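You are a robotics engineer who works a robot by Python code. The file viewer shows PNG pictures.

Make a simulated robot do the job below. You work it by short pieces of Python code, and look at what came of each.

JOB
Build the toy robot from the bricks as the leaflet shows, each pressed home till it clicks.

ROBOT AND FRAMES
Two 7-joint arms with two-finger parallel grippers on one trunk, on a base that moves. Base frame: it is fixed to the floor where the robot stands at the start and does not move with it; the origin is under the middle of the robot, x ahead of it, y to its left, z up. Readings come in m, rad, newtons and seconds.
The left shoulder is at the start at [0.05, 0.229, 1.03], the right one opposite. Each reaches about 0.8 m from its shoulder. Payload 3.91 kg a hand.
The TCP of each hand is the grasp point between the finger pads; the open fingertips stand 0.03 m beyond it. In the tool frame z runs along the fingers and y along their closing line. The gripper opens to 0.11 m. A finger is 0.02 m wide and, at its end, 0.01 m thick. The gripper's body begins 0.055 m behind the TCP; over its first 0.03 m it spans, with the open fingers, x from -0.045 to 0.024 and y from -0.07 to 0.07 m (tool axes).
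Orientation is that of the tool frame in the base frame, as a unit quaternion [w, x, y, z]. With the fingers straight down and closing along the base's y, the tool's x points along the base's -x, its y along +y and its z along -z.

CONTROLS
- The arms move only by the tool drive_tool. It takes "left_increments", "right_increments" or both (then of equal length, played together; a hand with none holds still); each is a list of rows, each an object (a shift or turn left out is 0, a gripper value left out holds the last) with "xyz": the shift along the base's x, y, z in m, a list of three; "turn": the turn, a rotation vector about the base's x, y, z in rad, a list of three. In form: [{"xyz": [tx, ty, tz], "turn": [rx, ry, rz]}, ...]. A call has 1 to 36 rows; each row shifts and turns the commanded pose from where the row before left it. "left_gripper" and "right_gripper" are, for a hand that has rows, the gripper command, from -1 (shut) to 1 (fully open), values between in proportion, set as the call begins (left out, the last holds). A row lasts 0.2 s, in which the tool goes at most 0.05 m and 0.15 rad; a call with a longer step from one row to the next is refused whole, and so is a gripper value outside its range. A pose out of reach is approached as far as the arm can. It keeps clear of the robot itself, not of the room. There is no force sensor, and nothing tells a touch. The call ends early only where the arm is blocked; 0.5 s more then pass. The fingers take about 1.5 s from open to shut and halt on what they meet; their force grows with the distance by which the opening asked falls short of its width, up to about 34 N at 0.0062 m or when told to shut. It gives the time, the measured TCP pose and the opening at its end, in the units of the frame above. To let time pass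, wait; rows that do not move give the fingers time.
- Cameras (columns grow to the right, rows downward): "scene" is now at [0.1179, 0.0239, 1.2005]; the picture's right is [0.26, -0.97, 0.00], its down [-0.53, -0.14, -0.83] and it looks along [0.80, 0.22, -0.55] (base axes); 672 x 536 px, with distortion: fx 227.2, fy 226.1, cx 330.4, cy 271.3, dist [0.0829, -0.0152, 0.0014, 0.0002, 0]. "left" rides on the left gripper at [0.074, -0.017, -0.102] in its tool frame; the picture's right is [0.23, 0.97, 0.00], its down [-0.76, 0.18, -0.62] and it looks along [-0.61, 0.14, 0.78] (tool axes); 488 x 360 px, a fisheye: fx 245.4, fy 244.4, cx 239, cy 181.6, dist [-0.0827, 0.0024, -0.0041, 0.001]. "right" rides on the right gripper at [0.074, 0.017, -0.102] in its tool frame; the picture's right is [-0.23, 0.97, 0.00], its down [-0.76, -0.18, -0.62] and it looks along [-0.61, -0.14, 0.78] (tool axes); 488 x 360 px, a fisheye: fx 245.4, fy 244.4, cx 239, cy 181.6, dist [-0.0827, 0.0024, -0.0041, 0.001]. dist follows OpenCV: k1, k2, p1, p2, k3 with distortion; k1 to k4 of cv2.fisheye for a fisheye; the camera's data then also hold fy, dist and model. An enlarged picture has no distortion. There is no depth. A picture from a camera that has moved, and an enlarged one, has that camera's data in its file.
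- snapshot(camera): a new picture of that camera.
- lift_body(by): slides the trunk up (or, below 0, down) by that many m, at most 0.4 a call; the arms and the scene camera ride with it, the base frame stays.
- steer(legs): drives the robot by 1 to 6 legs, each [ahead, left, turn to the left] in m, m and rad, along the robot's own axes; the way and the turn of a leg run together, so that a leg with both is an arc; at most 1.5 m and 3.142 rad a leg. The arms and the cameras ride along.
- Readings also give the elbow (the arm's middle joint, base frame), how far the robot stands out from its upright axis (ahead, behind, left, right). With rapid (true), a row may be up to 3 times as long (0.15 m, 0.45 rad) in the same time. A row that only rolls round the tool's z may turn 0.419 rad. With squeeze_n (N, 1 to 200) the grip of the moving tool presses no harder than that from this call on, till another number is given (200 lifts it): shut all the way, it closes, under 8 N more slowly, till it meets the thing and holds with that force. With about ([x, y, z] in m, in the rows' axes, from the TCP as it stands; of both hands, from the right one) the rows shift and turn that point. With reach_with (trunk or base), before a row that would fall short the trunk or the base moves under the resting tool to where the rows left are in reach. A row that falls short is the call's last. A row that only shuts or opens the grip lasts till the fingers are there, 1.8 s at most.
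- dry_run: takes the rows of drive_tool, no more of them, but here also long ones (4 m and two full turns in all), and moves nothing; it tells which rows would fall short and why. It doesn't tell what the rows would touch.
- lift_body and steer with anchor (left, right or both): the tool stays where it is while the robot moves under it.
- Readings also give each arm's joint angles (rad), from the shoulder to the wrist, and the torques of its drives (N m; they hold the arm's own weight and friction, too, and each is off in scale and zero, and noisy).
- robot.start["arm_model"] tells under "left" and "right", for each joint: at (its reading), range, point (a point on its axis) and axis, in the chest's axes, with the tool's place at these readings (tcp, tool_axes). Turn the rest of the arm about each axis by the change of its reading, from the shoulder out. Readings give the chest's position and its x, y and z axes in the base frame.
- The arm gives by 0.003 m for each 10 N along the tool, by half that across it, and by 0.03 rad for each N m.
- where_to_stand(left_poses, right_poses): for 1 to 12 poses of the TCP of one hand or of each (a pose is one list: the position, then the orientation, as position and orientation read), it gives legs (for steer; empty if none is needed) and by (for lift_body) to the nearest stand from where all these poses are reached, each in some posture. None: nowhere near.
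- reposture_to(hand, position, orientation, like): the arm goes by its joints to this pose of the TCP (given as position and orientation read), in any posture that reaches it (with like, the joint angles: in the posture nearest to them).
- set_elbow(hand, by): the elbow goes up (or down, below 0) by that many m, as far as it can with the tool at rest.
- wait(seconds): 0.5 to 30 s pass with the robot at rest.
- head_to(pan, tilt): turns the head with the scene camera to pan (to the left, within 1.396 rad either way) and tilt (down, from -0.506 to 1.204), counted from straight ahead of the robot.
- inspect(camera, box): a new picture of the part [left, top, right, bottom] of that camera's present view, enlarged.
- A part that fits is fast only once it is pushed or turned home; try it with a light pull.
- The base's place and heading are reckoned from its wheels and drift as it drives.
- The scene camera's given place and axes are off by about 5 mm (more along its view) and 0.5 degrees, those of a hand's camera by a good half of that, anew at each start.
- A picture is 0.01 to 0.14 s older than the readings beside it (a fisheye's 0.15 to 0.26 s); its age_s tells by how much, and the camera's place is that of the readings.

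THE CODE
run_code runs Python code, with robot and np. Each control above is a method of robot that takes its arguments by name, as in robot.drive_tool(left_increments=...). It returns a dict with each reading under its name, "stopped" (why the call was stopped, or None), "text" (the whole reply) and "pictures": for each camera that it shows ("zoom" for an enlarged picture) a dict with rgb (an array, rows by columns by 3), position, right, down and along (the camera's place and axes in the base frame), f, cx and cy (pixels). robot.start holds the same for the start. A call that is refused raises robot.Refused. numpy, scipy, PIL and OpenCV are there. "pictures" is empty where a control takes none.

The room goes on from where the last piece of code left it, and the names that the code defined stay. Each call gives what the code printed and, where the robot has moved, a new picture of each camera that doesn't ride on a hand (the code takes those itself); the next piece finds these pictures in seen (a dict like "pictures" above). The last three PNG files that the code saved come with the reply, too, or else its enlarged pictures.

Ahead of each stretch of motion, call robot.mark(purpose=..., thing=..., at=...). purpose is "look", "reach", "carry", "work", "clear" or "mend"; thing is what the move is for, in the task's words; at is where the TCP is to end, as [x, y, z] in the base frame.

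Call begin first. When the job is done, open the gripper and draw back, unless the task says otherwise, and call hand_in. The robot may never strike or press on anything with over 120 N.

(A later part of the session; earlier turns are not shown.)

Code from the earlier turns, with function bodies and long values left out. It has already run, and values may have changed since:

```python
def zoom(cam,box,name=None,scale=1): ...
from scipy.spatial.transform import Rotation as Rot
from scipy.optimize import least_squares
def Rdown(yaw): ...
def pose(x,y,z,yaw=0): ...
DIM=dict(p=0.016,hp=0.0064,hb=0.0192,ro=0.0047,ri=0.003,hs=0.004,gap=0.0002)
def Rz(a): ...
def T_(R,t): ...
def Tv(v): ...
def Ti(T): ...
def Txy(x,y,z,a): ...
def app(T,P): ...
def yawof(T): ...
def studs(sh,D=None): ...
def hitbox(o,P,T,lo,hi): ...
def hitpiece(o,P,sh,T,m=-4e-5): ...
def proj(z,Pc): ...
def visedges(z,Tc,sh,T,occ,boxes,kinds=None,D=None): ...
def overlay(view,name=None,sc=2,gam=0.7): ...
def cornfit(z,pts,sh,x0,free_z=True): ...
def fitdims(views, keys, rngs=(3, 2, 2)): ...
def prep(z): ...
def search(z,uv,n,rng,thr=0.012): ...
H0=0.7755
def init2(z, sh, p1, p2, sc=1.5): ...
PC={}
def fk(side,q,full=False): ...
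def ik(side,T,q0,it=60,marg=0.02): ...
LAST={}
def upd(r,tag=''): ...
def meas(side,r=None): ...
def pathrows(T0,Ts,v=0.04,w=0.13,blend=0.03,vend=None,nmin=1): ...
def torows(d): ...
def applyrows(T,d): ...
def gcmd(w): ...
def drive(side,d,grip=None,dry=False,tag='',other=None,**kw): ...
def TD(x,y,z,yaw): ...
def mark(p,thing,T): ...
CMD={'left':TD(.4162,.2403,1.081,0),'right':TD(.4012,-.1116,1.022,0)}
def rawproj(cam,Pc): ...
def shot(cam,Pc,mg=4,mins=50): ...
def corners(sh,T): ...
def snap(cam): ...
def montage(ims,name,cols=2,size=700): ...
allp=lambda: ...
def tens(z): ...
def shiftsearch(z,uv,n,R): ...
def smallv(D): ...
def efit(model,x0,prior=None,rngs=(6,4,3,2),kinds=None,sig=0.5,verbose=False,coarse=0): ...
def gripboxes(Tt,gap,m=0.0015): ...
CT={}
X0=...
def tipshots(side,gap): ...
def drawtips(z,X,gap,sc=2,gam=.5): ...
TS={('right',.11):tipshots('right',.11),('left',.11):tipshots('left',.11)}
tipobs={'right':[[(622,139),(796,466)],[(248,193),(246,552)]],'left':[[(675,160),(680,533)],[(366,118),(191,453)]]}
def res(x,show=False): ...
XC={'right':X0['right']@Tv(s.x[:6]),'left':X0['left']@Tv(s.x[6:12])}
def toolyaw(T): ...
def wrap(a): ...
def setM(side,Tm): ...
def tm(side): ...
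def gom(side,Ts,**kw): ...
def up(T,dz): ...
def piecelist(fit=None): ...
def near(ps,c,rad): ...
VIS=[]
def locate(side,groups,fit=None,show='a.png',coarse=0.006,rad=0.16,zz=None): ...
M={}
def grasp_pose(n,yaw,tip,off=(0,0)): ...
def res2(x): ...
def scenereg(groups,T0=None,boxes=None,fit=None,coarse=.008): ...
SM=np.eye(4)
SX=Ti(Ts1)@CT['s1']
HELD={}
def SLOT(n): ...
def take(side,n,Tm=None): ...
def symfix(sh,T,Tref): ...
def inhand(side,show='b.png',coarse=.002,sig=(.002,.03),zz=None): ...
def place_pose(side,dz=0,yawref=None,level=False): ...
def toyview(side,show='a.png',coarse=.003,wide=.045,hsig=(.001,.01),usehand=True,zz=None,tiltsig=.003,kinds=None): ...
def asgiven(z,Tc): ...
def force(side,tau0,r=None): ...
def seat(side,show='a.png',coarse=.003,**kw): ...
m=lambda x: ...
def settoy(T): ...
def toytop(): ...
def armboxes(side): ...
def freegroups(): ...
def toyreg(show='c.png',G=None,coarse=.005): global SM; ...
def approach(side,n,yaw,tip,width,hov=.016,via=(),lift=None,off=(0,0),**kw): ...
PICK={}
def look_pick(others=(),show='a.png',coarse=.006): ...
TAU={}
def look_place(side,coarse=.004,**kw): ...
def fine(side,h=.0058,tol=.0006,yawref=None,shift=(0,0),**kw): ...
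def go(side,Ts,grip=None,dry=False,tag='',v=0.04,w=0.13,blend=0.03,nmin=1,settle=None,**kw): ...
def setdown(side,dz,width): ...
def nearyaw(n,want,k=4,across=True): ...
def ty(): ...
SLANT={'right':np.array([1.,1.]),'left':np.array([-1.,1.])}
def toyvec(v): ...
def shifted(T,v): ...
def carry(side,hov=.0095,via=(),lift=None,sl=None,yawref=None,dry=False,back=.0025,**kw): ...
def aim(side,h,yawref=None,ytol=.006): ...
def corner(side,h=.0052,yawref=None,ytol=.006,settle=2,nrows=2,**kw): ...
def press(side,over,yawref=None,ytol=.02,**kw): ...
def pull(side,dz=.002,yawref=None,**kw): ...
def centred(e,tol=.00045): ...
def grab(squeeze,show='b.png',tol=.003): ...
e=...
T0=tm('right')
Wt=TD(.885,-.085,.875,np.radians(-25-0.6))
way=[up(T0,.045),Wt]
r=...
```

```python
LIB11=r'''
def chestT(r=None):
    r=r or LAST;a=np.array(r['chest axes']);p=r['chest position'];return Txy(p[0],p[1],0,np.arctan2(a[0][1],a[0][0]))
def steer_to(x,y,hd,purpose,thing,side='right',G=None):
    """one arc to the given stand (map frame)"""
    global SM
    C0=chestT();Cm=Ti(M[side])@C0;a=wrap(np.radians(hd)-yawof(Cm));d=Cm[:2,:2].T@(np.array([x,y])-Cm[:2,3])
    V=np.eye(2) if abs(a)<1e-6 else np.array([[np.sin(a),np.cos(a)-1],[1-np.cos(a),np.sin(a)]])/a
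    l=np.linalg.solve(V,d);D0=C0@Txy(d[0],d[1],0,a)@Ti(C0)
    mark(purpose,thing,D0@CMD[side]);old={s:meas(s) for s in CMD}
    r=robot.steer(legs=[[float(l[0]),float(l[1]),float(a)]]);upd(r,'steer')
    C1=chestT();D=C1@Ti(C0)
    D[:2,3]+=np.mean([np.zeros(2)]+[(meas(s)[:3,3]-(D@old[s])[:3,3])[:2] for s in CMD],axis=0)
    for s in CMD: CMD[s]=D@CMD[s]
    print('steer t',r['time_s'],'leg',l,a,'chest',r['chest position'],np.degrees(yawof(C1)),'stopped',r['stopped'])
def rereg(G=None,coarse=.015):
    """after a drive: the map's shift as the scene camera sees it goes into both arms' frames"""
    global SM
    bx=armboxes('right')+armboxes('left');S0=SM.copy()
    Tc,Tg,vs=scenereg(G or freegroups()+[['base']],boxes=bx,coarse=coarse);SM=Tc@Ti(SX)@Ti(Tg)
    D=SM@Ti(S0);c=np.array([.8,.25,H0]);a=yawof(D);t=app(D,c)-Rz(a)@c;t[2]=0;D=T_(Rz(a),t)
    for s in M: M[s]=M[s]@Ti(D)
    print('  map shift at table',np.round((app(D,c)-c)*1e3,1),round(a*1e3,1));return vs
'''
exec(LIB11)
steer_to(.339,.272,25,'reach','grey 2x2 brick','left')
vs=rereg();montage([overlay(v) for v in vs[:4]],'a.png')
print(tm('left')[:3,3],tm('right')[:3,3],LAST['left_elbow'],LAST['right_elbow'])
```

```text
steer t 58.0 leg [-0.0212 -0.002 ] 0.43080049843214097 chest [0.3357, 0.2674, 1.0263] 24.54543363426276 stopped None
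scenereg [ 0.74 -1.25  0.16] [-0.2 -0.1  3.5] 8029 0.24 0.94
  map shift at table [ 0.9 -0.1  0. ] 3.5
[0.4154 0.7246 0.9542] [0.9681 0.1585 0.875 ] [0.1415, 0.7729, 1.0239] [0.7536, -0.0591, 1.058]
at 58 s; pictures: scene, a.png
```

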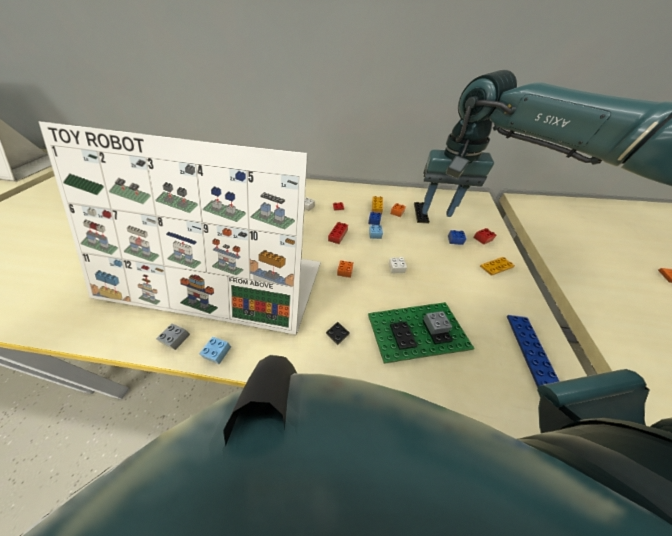

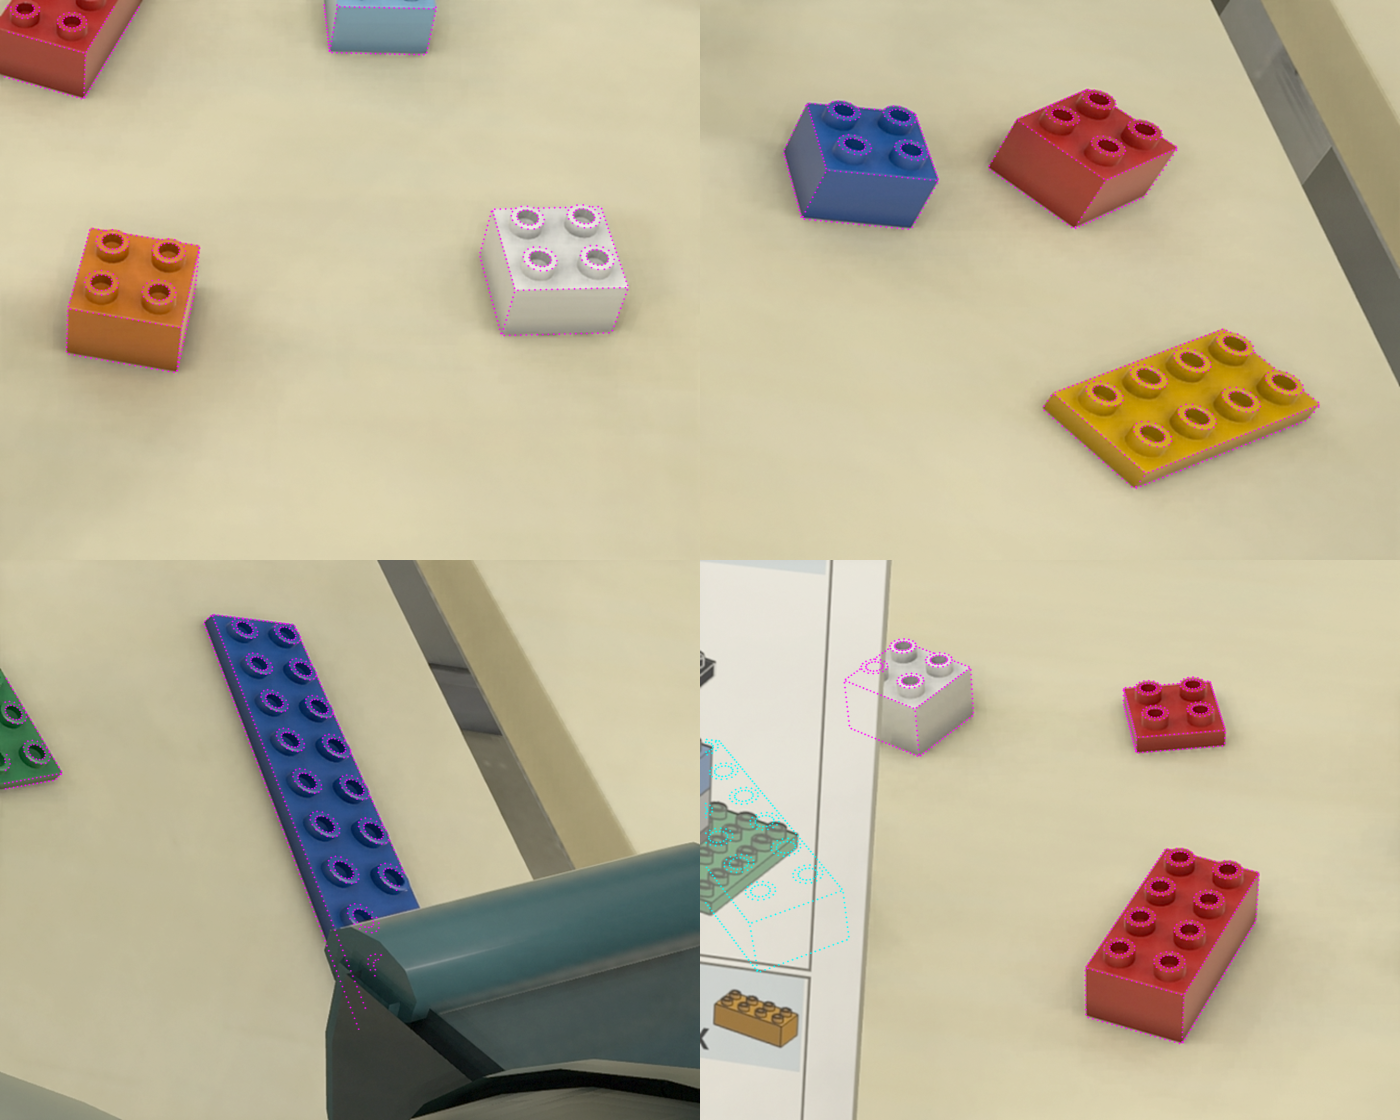

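```python
LIB12=r'''
LA,LB,LC=np.array([.6208,.4087,H0]),np.array([.6078,.8276,H0]),np.array([.7699,.4133,1.038])
def leafdist(P):
    u=LB-LA;v=LC-LA;d=np.asarray(P)-LA
    s=np.clip(d@u/(u@u),0,1);t=np.clip(d@v/(v@v),0,1);return np.linalg.norm(d-s[:,None]*u-t[:,None]*v,axis=1)
def handpts(side,gap=.05):
    y=.017 if side=='right' else -.017
    P=[[x,yy,z] for x in(-.045,0,.024) for yy in(-.072,0,.072) for z in(-.055,-.085,-.11)]+[[x,yy,z] for x in(-.01,.01) for yy in(-gap/2-.015,gap/2+.015) for z in(.031,0)]
    P+=[[x,y+yy,z] for x in(.065,.115) for yy in(-.028,.028) for z in(-.09,-.145)]
    return np.array(P)
def check(side,way,Cm=None,q=None,verbose=True):
    """follows the way (map poses) with the arm model; least room to the leaflet"""
    if Cm is None:
        Cm=Ti(M[side])@chestT();Cm[2,3]=LAST['chest position'][2]-.0035
    q=np.array(LAST[side+'_joint angles'] if q is None else q);T=Cm@fk(side,q);d=pathrows(T,way,v=.02,w=.1,blend=.02);best={};worst=0
    for r in d:
        T=applyrows(T,[r]);q,e=ik(side,Ti(Cm)@T,q);worst=max(worst,e);Tt,p,a=fk(side,q,True);p=app(Cm,p);s=np.linspace(0,1,12)[:,None]
        for nm,P,rad in(('upper',p[1]+s*(p[3]-p[1]),.065),('fore',p[3]+s*(p[5]-p[3]),.055),('wrist',p[5]+s*(app(T,[0,0,-.11])-p[5]),.055),('hand',app(T,handpts(side)),0)):
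            best[nm]=min(best.get(nm,9),leafdist(P).min()-rad)
    if verbose: print('room',{k:round(float(v),3) for k,v in best.items()},'ik err',round(worst,4),'q',np.round(q,2),'elbow',p[3],'reach',round(float(np.linalg.norm(p[5]-p[1])),3))
    return q,best
'''
exec(LIB12)
yw=nearyaw('greyF',0);G=grasp_pose('greyF',yw,.0085)
q1,_=check('left',[up(G,.07),G])
Pl=app(PC['base']['T']@SLOT('greyF'),[0,0,0]);Pp=TD(Pl[0],Pl[1],Pl[2]+.038,ty())
Via=TD(.575,.40,.90,np.radians(-40))
q2,_=check('left',[up(G,.06),Via,up(Pp,.05),Pp],q=q1)
approach('left','greyF',yw,.0085,.043,lift=0)
look_pick(['lbF'])
TS['left',.043]=tipshots('left',LAST['left_finger_gap'])
montage([drawtips(z,XC['left'],LAST['left_finger_gap']) for z in TS['left',.043]],'b.png',size=976)
```

```text
room {'upper': 0.297, 'fore': 0.101, 'wrist': 0.061, 'hand': 0.032} ik err 0.0 q [ 1.62  1.05 -1.7   2.25 -1.6   1.49 -2.57] elbow [0.3354 0.8054 1.0285] reach 0.3
room {'upper': 0.086, 'fore': 0.07, 'wrist': 0.066, 'hand': 0.035} ik err 0.0 q [ 1.66 -0.33 -1.65  1.53 -1.48  1.46 -2.9 ] elbow [0.5982 0.5113 1.0463] reach 0.468
dry 9 every row is in reach
hover greyF t 59.9 cmd [0.5633 0.6093 0.8444] meas-cmd mm [-0.8 -0.1  0.3] mrad [-3.6  4.4 -2.8] gap 0.0425
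locate: map-pred mm [-0.7   0.22  1.03] mrad [-0.3  3.2 -4.4] sd [0.11 0.09 0.13 1.62 2.   0.91] 843 0.23 0.91 tips above table 36.2
at 60 s; pictures: scene, a.png, b.png
```

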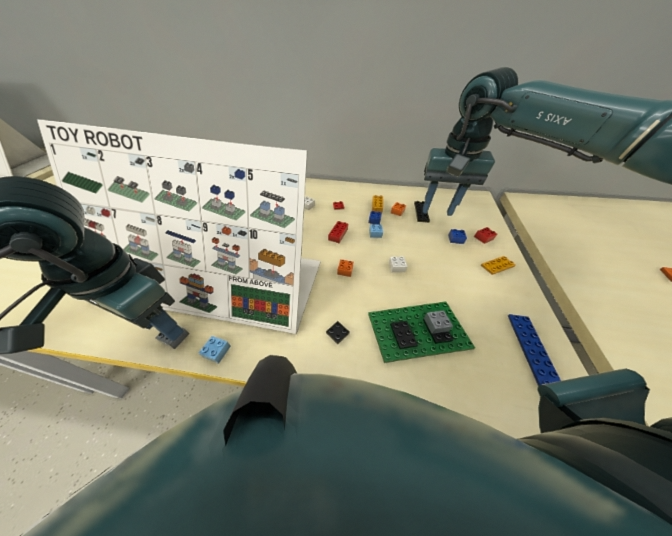

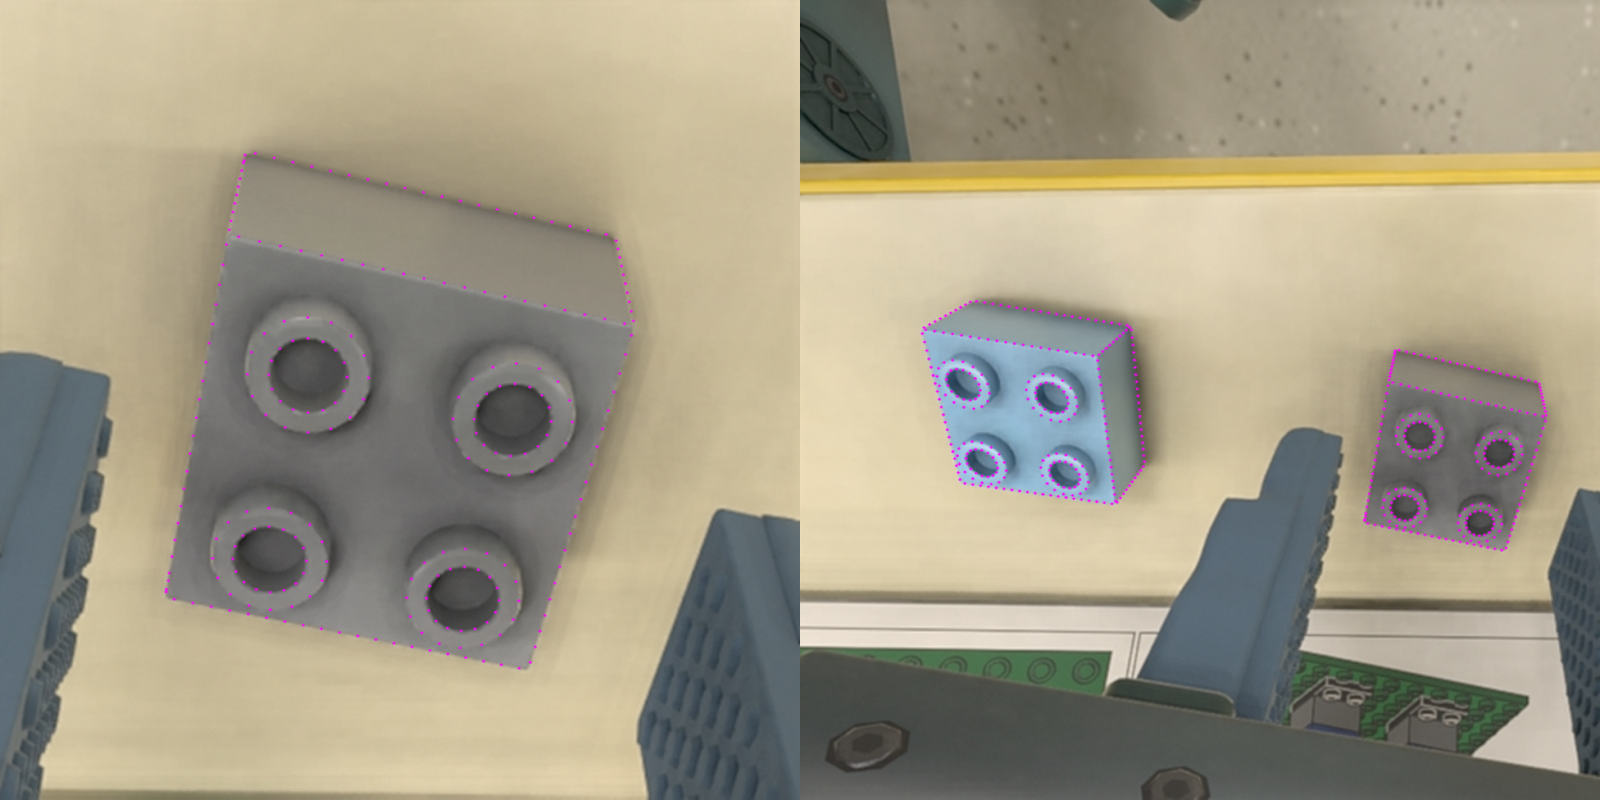

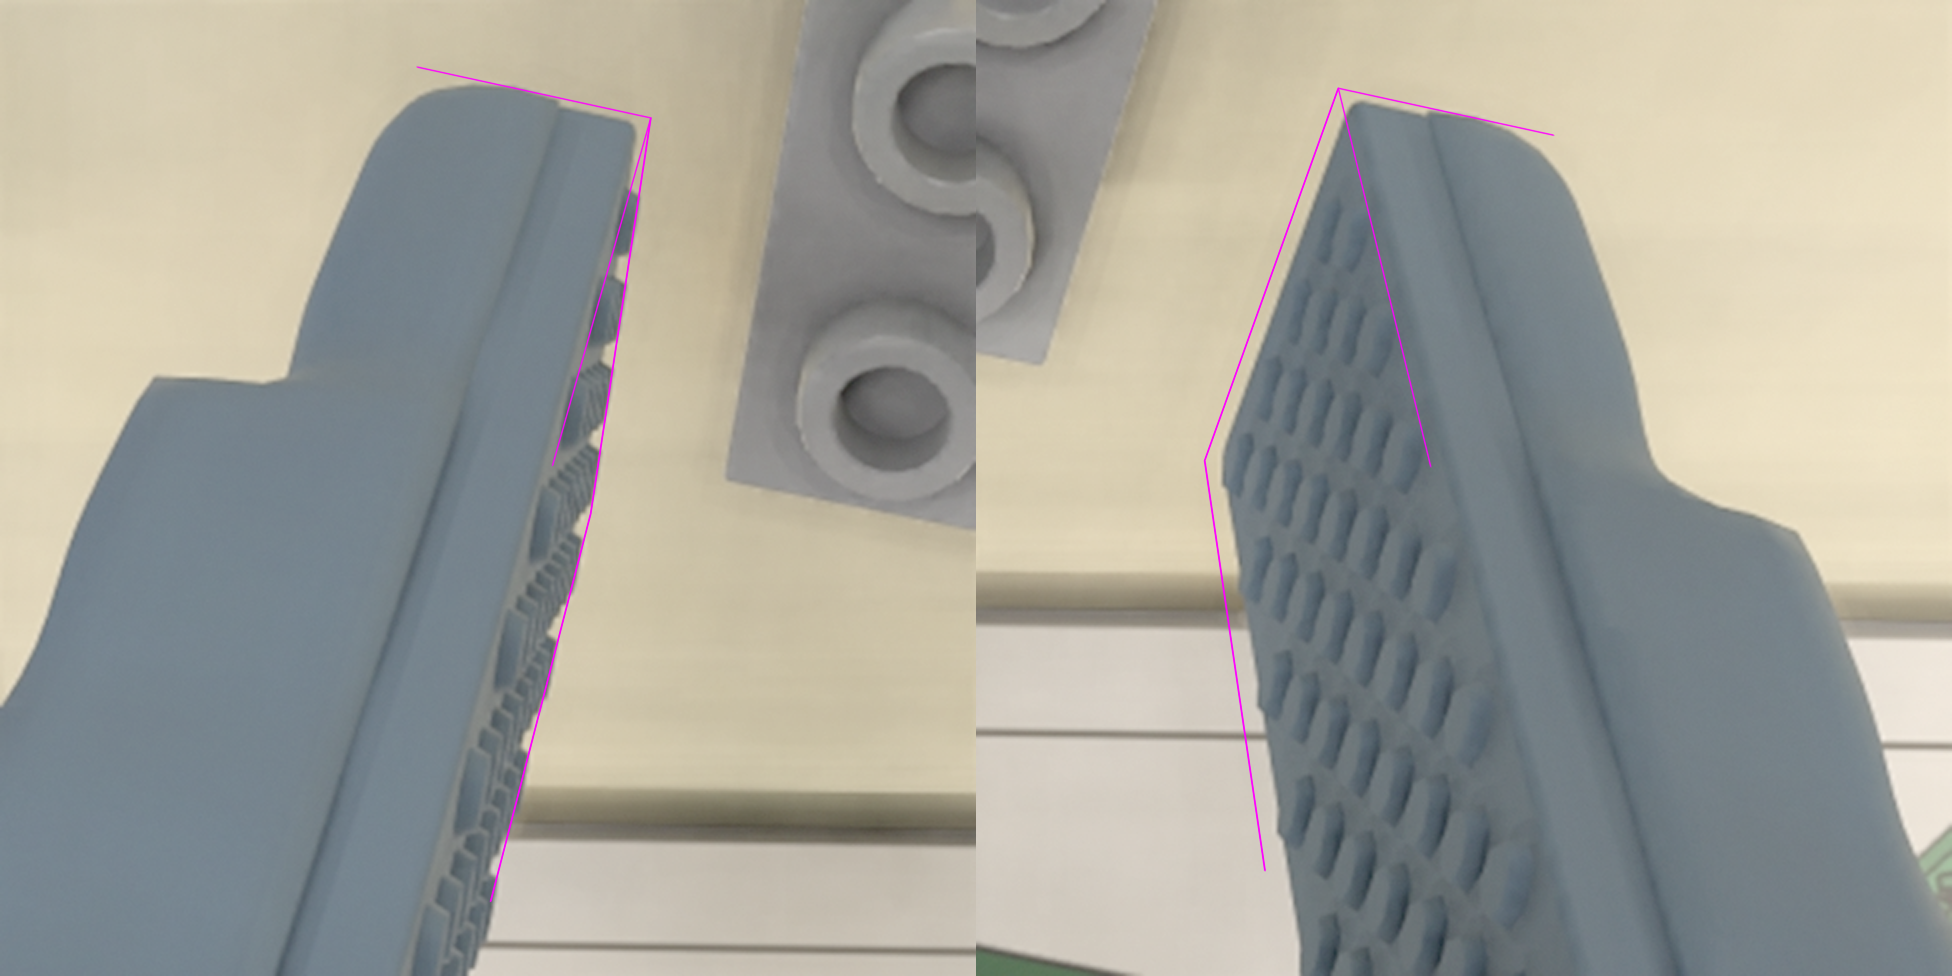

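```python
def res3(x):
    r=[];w,dl=.0096,.0007;X=X0['left']@Tv(x[:6])
    for key,gap,obs in ((.11,.1102,tipobs['left']),(.043,.0425,[[(637,124)],[(377,99),(249,447)]])):
        for j,s in enumerate((-1,1)):
            z=TS['left',key][j];uv=(proj(z,app(Ti(X),[[w,s*(gap/2+dl),.03],[-w,s*(gap/2+dl),.03]]))+.5)*2-.5
            r+=list((uv[:len(obs[j])]-obs[j]).ravel()/2.5)
    r+=list(x[:6]/np.r_[[.003]*3,[.005]*3])
    for Tc,Tt in ((CT['l0'],meas('left',robot.start)),(VIS[-1]['Tm']@XC['left'],VIS[-1]['meas'])):
        e=Rot.from_matrix((Tc@Ti(X))[:3,:3]@Tt[:3,:3].T).as_rotvec();r+=list(e[:2]/.003)
    return np.array(r)
s=least_squares(res3,np.zeros(6),x_scale=1e-3);print(s.x,s.fun)
XC['left']=X0['left']@Tv(s.x);print(XC['left'][:3,3])
look_pick(['lbF'],show=None,coarse=.002)
grab(30)
way=carry('left',via=[Via],yawref=ty(),dry=True,lift=H0+.038+.06);check('left',way);
```

```text
[ 0.001   0.0028  0.0026  0.0021 -0.0003 -0.0016] [ 0.2492  0.359   0.1293 -0.8273  0.8817 -0.1437  0.6995 -1.2785  0.6928 -0.2749 -1.0901 -0.2902 -1.5557  2.4621  0.3374  0.9383  0.857   0.4173 -0.0635
 -0.3205 -0.8079  0.5862 -0.1145 -0.0884]
[ 0.0705 -0.0152 -0.1017]
locate: map-pred mm [ 0.24  0.14 -0.72] mrad [-2.3  3.   0.1] sd [0.11 0.09 0.14 1.67 2.05 0.94] 837 0.3 0.89 tips above table 35.5
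down t 61.0 cmd [0.5637 0.609  0.8175] meas-cmd mm [ 0.2 -0.3  1.1] mrad [-3.8  2.4 -7. ] gap 0.0425
locate: map-pred mm [ 0.27 -0.44 -0.47] mrad [-0.4  0.4 -3. ] sd [0.09 0.05 0.15 2.27 2.17 1.84] 266 0.34 0.88 tips above table 8.0
close t 62.0 cmd [0.5637 0.609  0.8175] meas-cmd mm [ 0.3 -0.1  1. ] mrad [-5.6  4.6  3.1] gap 0.0303
inhand: bottom centre in tool mm [ 0.55 -0.15 37.79] mrad [ 1.   1.3 -2.5] change [ 0.55 -0.21  0.25 -1.55 -1.4  -0.56] sd [0.11 0.12 0.16 2.74 4.59 2.87] 228 0.38 0.82
dry 19 every row is in reach
room {'upper': 0.092, 'fore': 0.082, 'wrist': 0.065, 'hand': 0.035} ik err 0.0 q [ 1.69 -0.35 -1.62  1.5  -1.46  1.49 -2.89] elbow [0.5964 0.5022 1.0558] reach 0.473
at 62 s; pictures: scene, b.png
```

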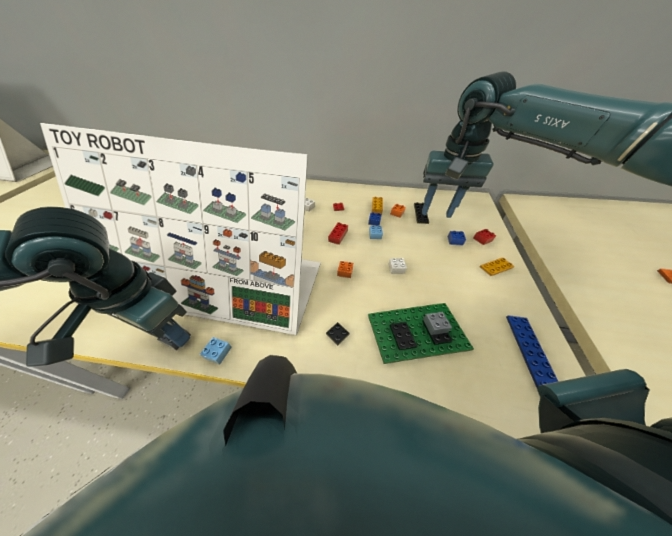

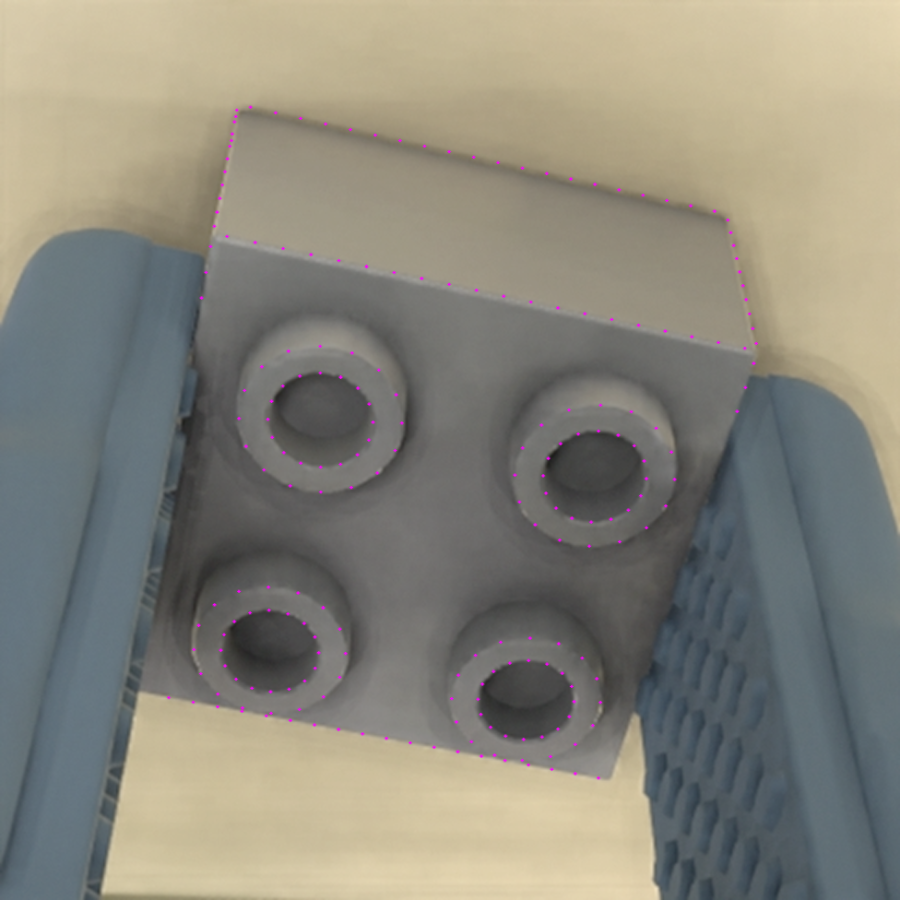

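```python
def place_pose(side,dz=0,yawref=None):
    h=HELD[side];sh=PC[h['n']]['sh'];Tg=PC['base']['T']@SLOT(h['n'])
    yr=ty() if yawref is None else yawref
    Tn=TD(0,0,0,yr);Tg=symfix(sh,Tg,Tn@h['T'])
    R=Rdown(yr+wrap(yawof(Tg)-yawof(Tn@h['T'])))
    return up(T_(R,Tg[:3,3]-R@h['T'][:3,3]),dz)
SLANT['left']=np.array([1.3,-.55]);BIAS=np.array([.0001,.00005,0])
carry('left',via=[Via],lift=H0+.038+.06,hov=.0105)
print(LAST['left_elbow'],LAST['left_joint angles'])
e=look_place('left',coarse=.005)
```

```text
dry 18 every row is in reach
carry greyF t 65.7 cmd [0.6631 0.2191 0.8406] meas-cmd mm [-1.7  0.5 -0.8] mrad [-1.1 -1.7  1.9] gap 0.0303
[0.5963, 0.5113, 1.0487] [1.656, -0.318, -1.623, 1.529, -1.487, 1.494, -2.906]
inhand: bottom centre in tool mm [ 0.21 -0.08 38.09] mrad [-0.7 -4.2 -2.7] change [-0.07  0.34 -0.31  5.43  1.61  0.2 ] sd [0.09 0.11 0.16 2.75 3.88 2.68] 223 0.38 0.88
toyview: tool-pred [1.3  0.22 0.07] [ 0.5 -1.8  3. ] hand change [ 0.02 -0.   -0.02 -0.64  0.26  0.4 ] fit 1885 0.38 0.85
  piece-place (toy axes) mm [-2.59  2.78 10.24] mrad [ 2.7 -3.7  3.6] sd [0.05 0.09 0.07 1.6  1.11 0.53 0.08 0.1  0.15 2.51 3.49 2.43]
at 66 s; pictures: scene, a.png
```

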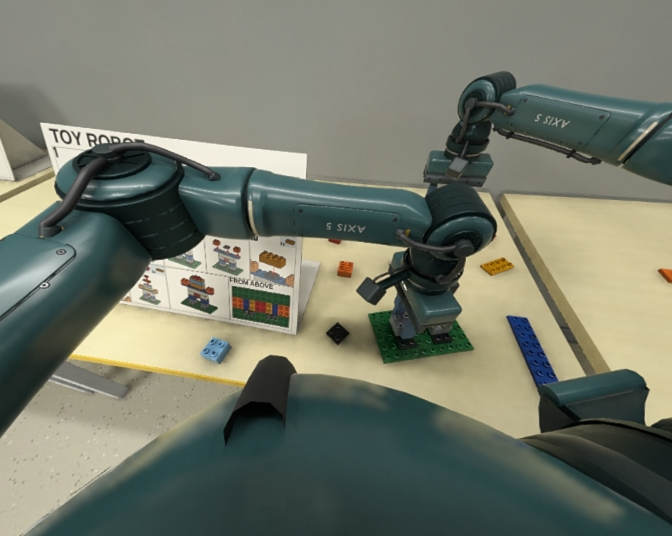

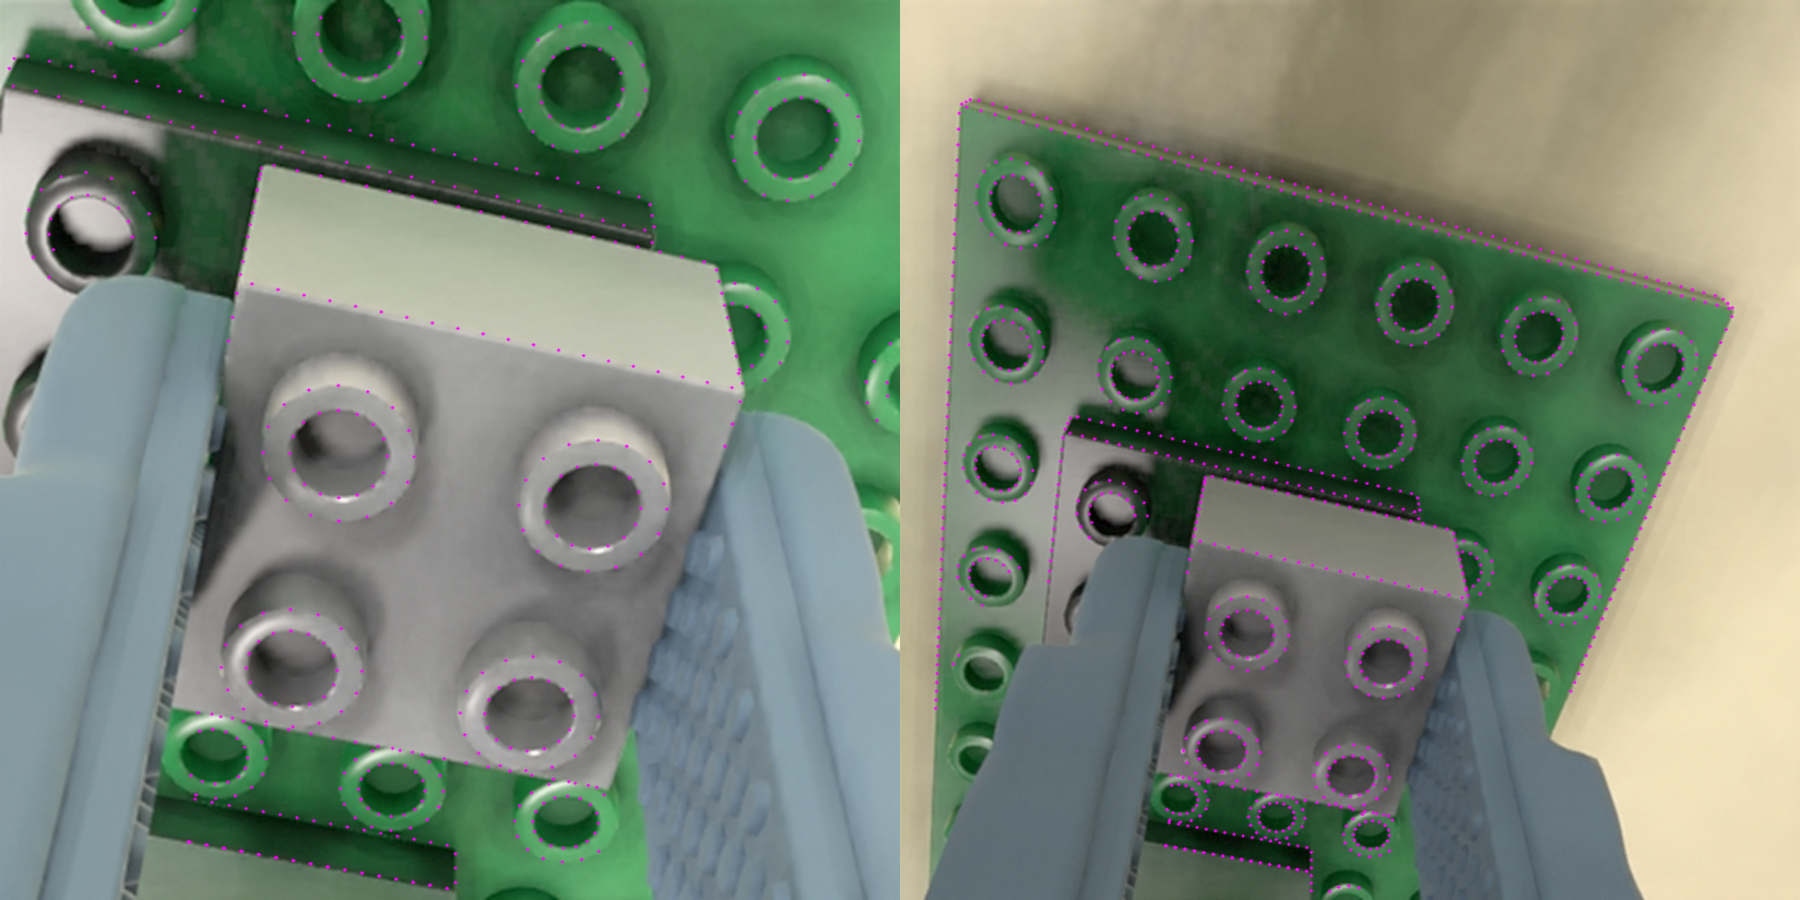

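```python
def pull(side,dz=.003,yawref=None,**kw):
    z0=LAST[side+'_position'][2]
    Tg=place_pose(side,0,yawref);T=CMD[side].copy();T[2,3]=(M[side]@Tg)[2,3]+dz
    r=go(side,T,tag='pull',v=.007,settle=2);print('  force',force(side,TAU[side]),'hand rose mm',round((r[side+'_position'][2]-z0)*1e3,1))
    Tm,e,zz=seat(side,**kw);return e
e=corner('left',show=None)
if centred(e):
    e=press('left',.006)
    if abs(e[2])<.0008: e=pull('left',show='b.png')
```

```text
slant t 66.6 cmd [0.6617 0.2156 0.8355] meas-cmd mm [ 0.5 -2.  -0.9] mrad [-3.9 -2.2  1.9] gap 0.0303
toyview: tool-pred [-0.09 -0.02  0.06] [-0.8 -3.   0.6] hand change [ 0.02  0.03 -0.11  0.48  0.58 -0.59] fit 1906 0.33 0.86
  piece-place (toy axes) mm [0.18 0.04 5.15] mrad [ 3.9 -5.9  3.6] sd [0.05 0.08 0.06 1.58 1.06 0.52 0.08 0.1  0.14 2.45 3.43 2.41]
  centred [ 0.08 -0.01]
press t 67.9 cmd [0.6618 0.2156 0.8244] meas-cmd mm [1.2 0.6 5.2] mrad [-2.8 -0.6 -2.6] gap 0.0303
  force (13.8, array([-0.5,  1.9, 14.9]))
toyview: tool-pred [-0.13 -0.05 -1.24] [-2.2 -3.5  3. ] hand change [ 0.03 -0.02  0.01  0.26 -1.16 -1.22] fit 1827 0.32 0.87
  piece-place (toy axes) mm [ 0.11 -0.08  0.27] mrad [ 2.7 -7.6  1.8] sd [0.04 0.07 0.06 1.57 1.09 0.53 0.08 0.09 0.14 2.38 3.25 2.31]
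pull t 68.8 cmd [0.6618 0.2156 0.8334] meas-cmd mm [-0.1  0.1 -0.5] mrad [-1.1 -1.7  0.2] gap 0.0303
  force (-0.7, array([-0.2,  0.1, -0.7])) hand rose mm 3.3
toyview: tool-pred [-0.13 -0.08 -1.26] [-1.4 -2.4  1.7] hand change [ 0.    0.01 -0.    0.24 -0.4  -0.66] fit 1838 0.33 0.88
  piece-place (toy axes) mm [ 0.11 -0.09  0.23] mrad [ 1.6 -6.7  1. ] sd [0.04 0.07 0.06 1.57 1.09 0.52 0.08 0.1  0.14 2.42 3.29 2.33]
at 69 s; pictures: scene, a.png, b.png
```

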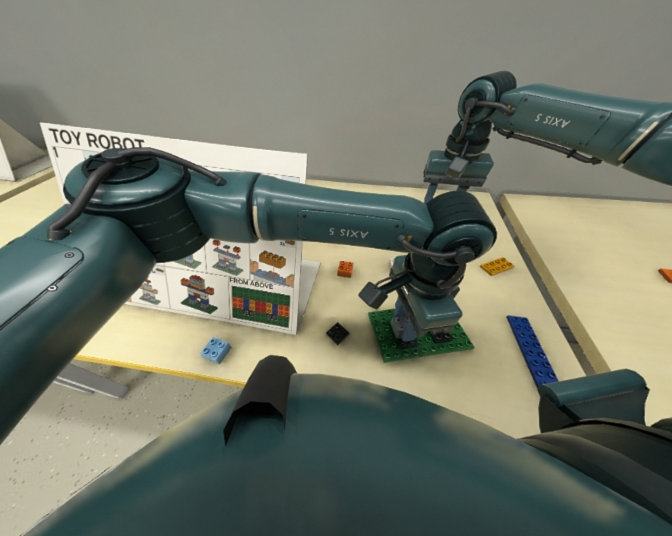

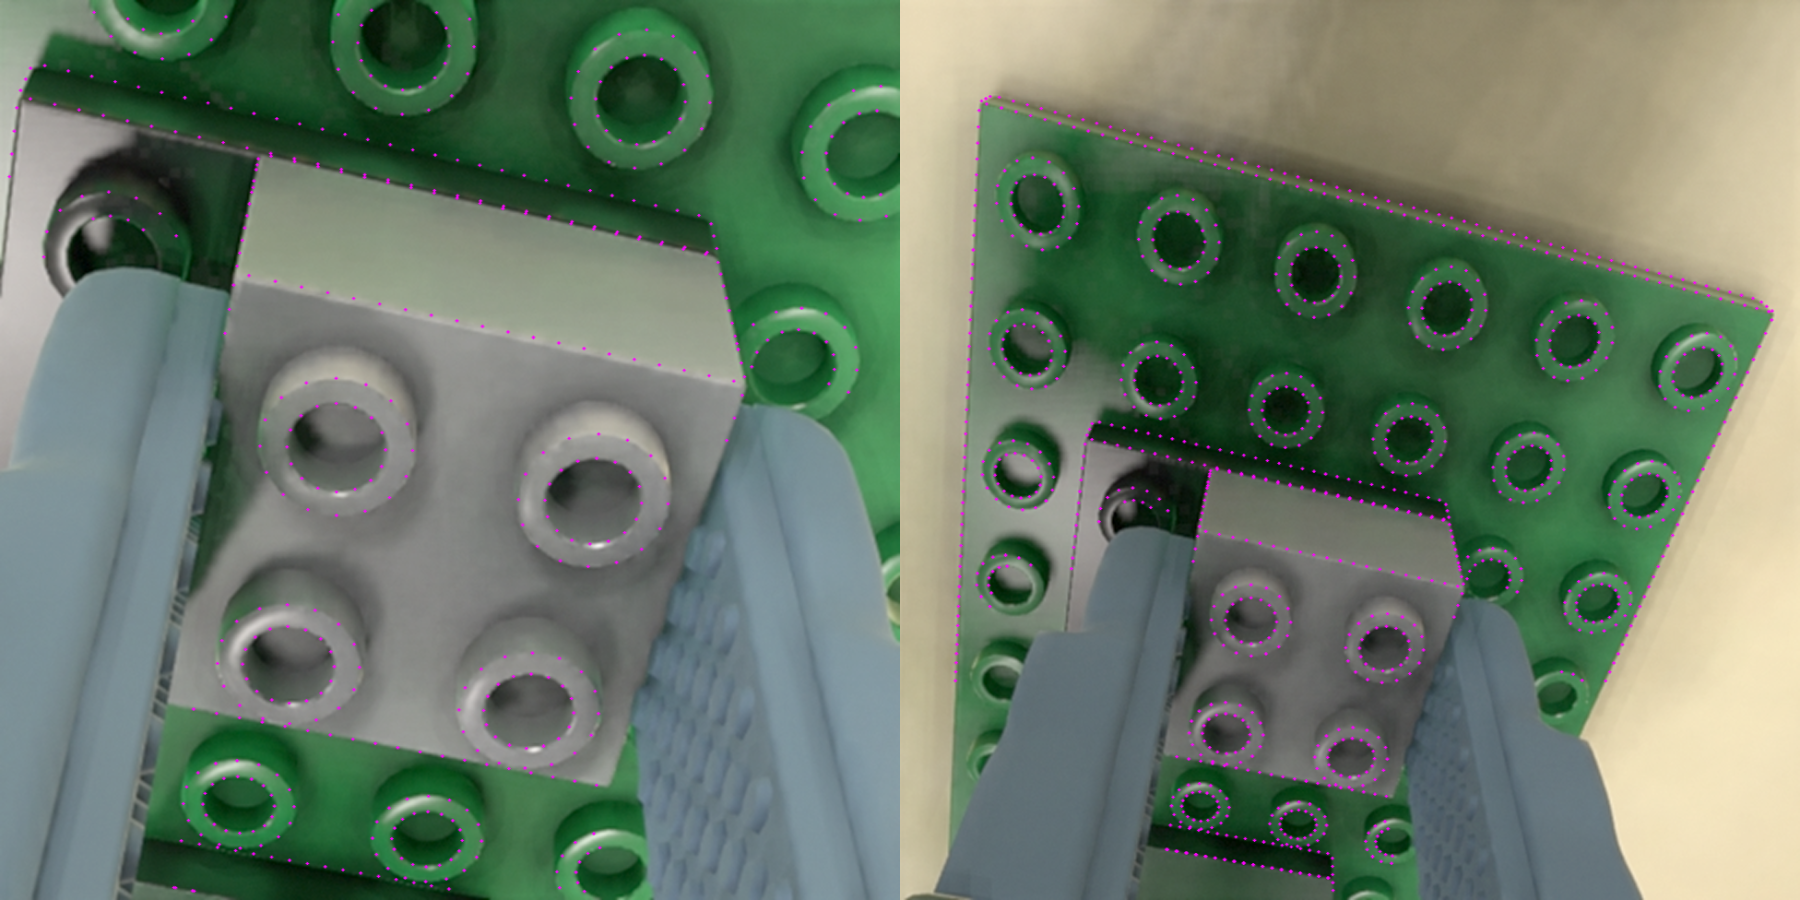

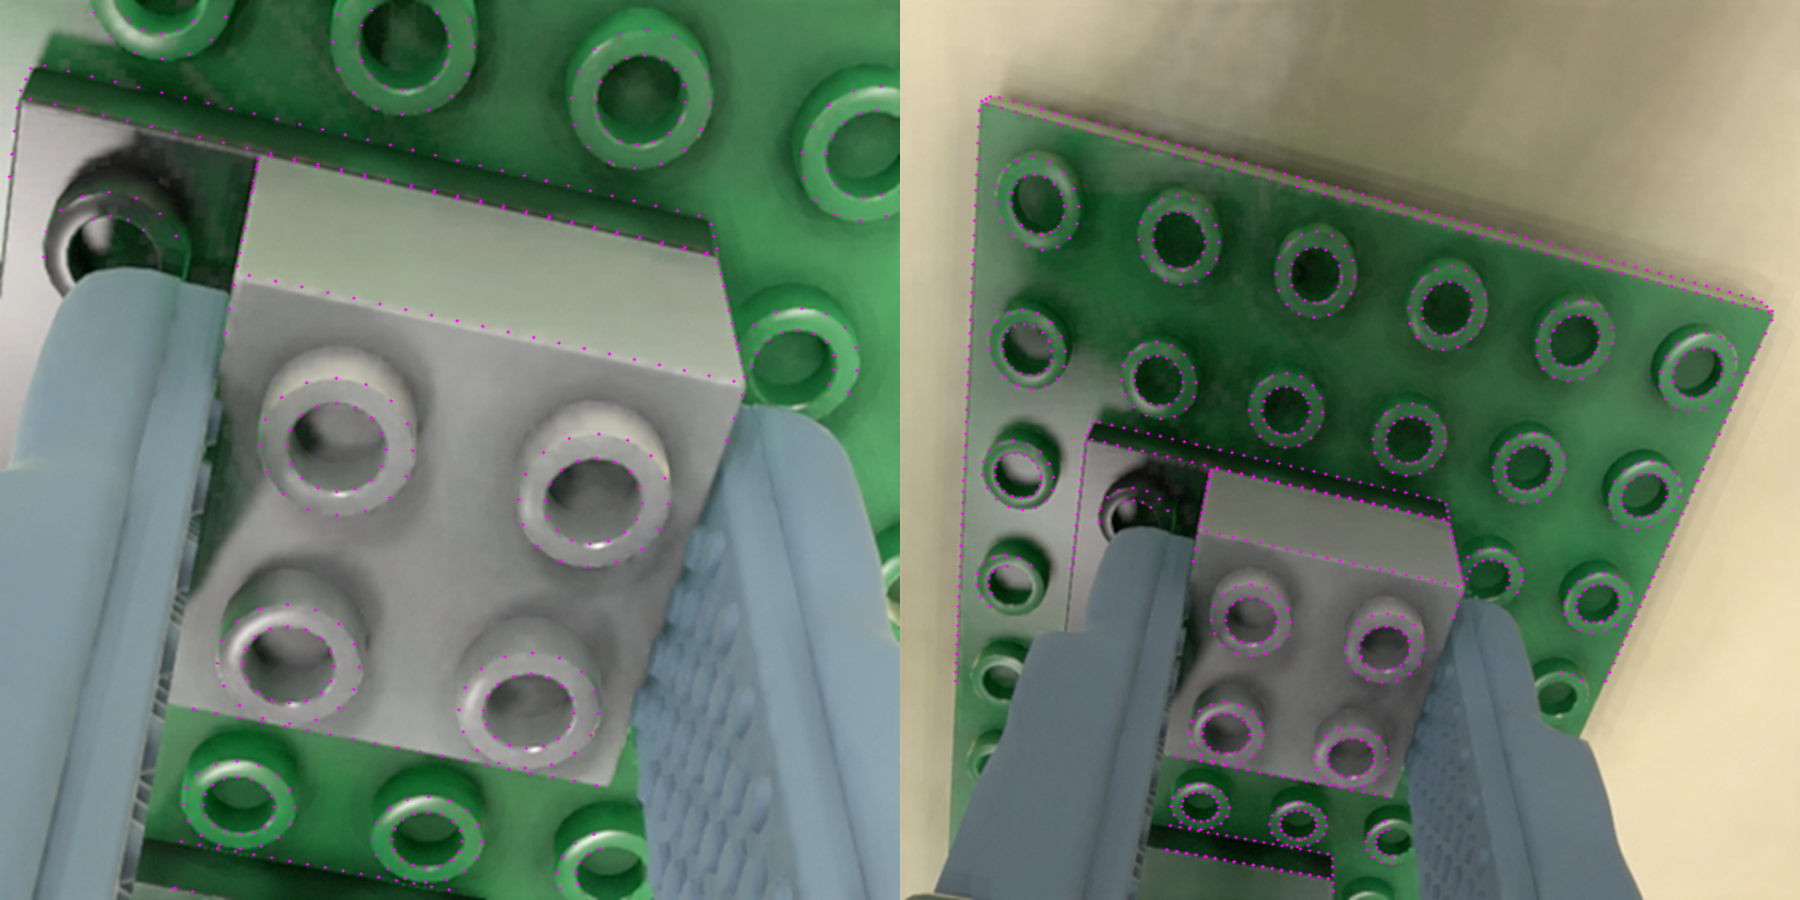

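```python
setdown('left',.0029,.040)
def parkpose():
    C=Ti(M['left'])@chestT();p=app(C,[.255,.38,0]);return TD(p[0],p[1],.947,yawof(C)-.17)
T0=tm('left');wayL=[up(T0,.055),Via,parkpose()];check('left',wayL)
dL=pathrows(CMD['left'],[M['left']@T for T in wayL],blend=.03)
yw=nearyaw('blue1',0);G=grasp_pose('blue1',yw,.0085);Hv=up(G,.0275)
wayR=[up(G,.056),Hv];check('right',wayR+[G])
dR=pathrows(CMD['right'],[M['right']@T for T in wayR],blend=.02,v=.03)
n=max(len(dL),len(dR)+7)+1
dL=np.vstack([dL,np.zeros((n-len(dL),6))]);dR=np.vstack([np.zeros((n-2-len(dR),6)),dR,np.zeros((2,6))])
r=drive('right',dR,other=dL,dry=True)
if 'short' not in r['text']:
    mark('reach','blue 2x2 brick',M['right']@G);PICK.update(side='right',n='blue1',yaw=yw,tip=.0085,off=(0,0))
    r=drive('right',dR,other=dL,tag='hover blue1')
    look_pick(['lb1']);toyreg();
```

```text
set down t 69.3 cmd [0.6618 0.2156 0.8305] meas-cmd mm [-0.3 -0.1 -1.6] mrad [-1.1 -1.7  0.2] gap 0.0303
open t 69.9 cmd [0.6618 0.2156 0.8305] meas-cmd mm [-0.3 -0.2 -1.5] mrad [-1.1 -1.7  0.2] gap 0.0403
room {'upper': 0.086, 'fore': 0.072, 'wrist': 0.09, 'hand': 0.046} ik err 0.001 q [ 1.85  1.7  -1.35  2.32 -1.25  1.95 -2.63] elbow [0.1382 0.7714 1.0208] reach 0.279
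room {'upper': 0.264, 'fore': 0.188, 'wrist': 0.2, 'hand': 0.136} ik err 0.0 q [ 1.59  0.49 -1.69  0.93 -1.49  1.49 -2.26] elbow [0.7916 0.0847 1.0262] reach 0.563
dry 18 every row is in reach
hover blue1 t 73.9 cmd [0.9956 0.298  0.8459] meas-cmd mm [-0.3 -1.1 -2.9] mrad [-4.   2.  -0.2] gap 0.0433
locate: map-pred mm [-0.26  0.89 -1.13] mrad [-0.1  2.9  1.5] sd [0.07 0.09 0.08 1.83 1.37 0.6 ] 968 0.28 0.89 tips above table 34.9
scenereg [-0.18  0.15 -0.19] [-0.4 -0.4 -0.1] 4269 0.27 0.95
toy moved [-0.13  1.03  1.2 ] 3147 0.93
at 74 s; pictures: scene, a.png, c.png
```

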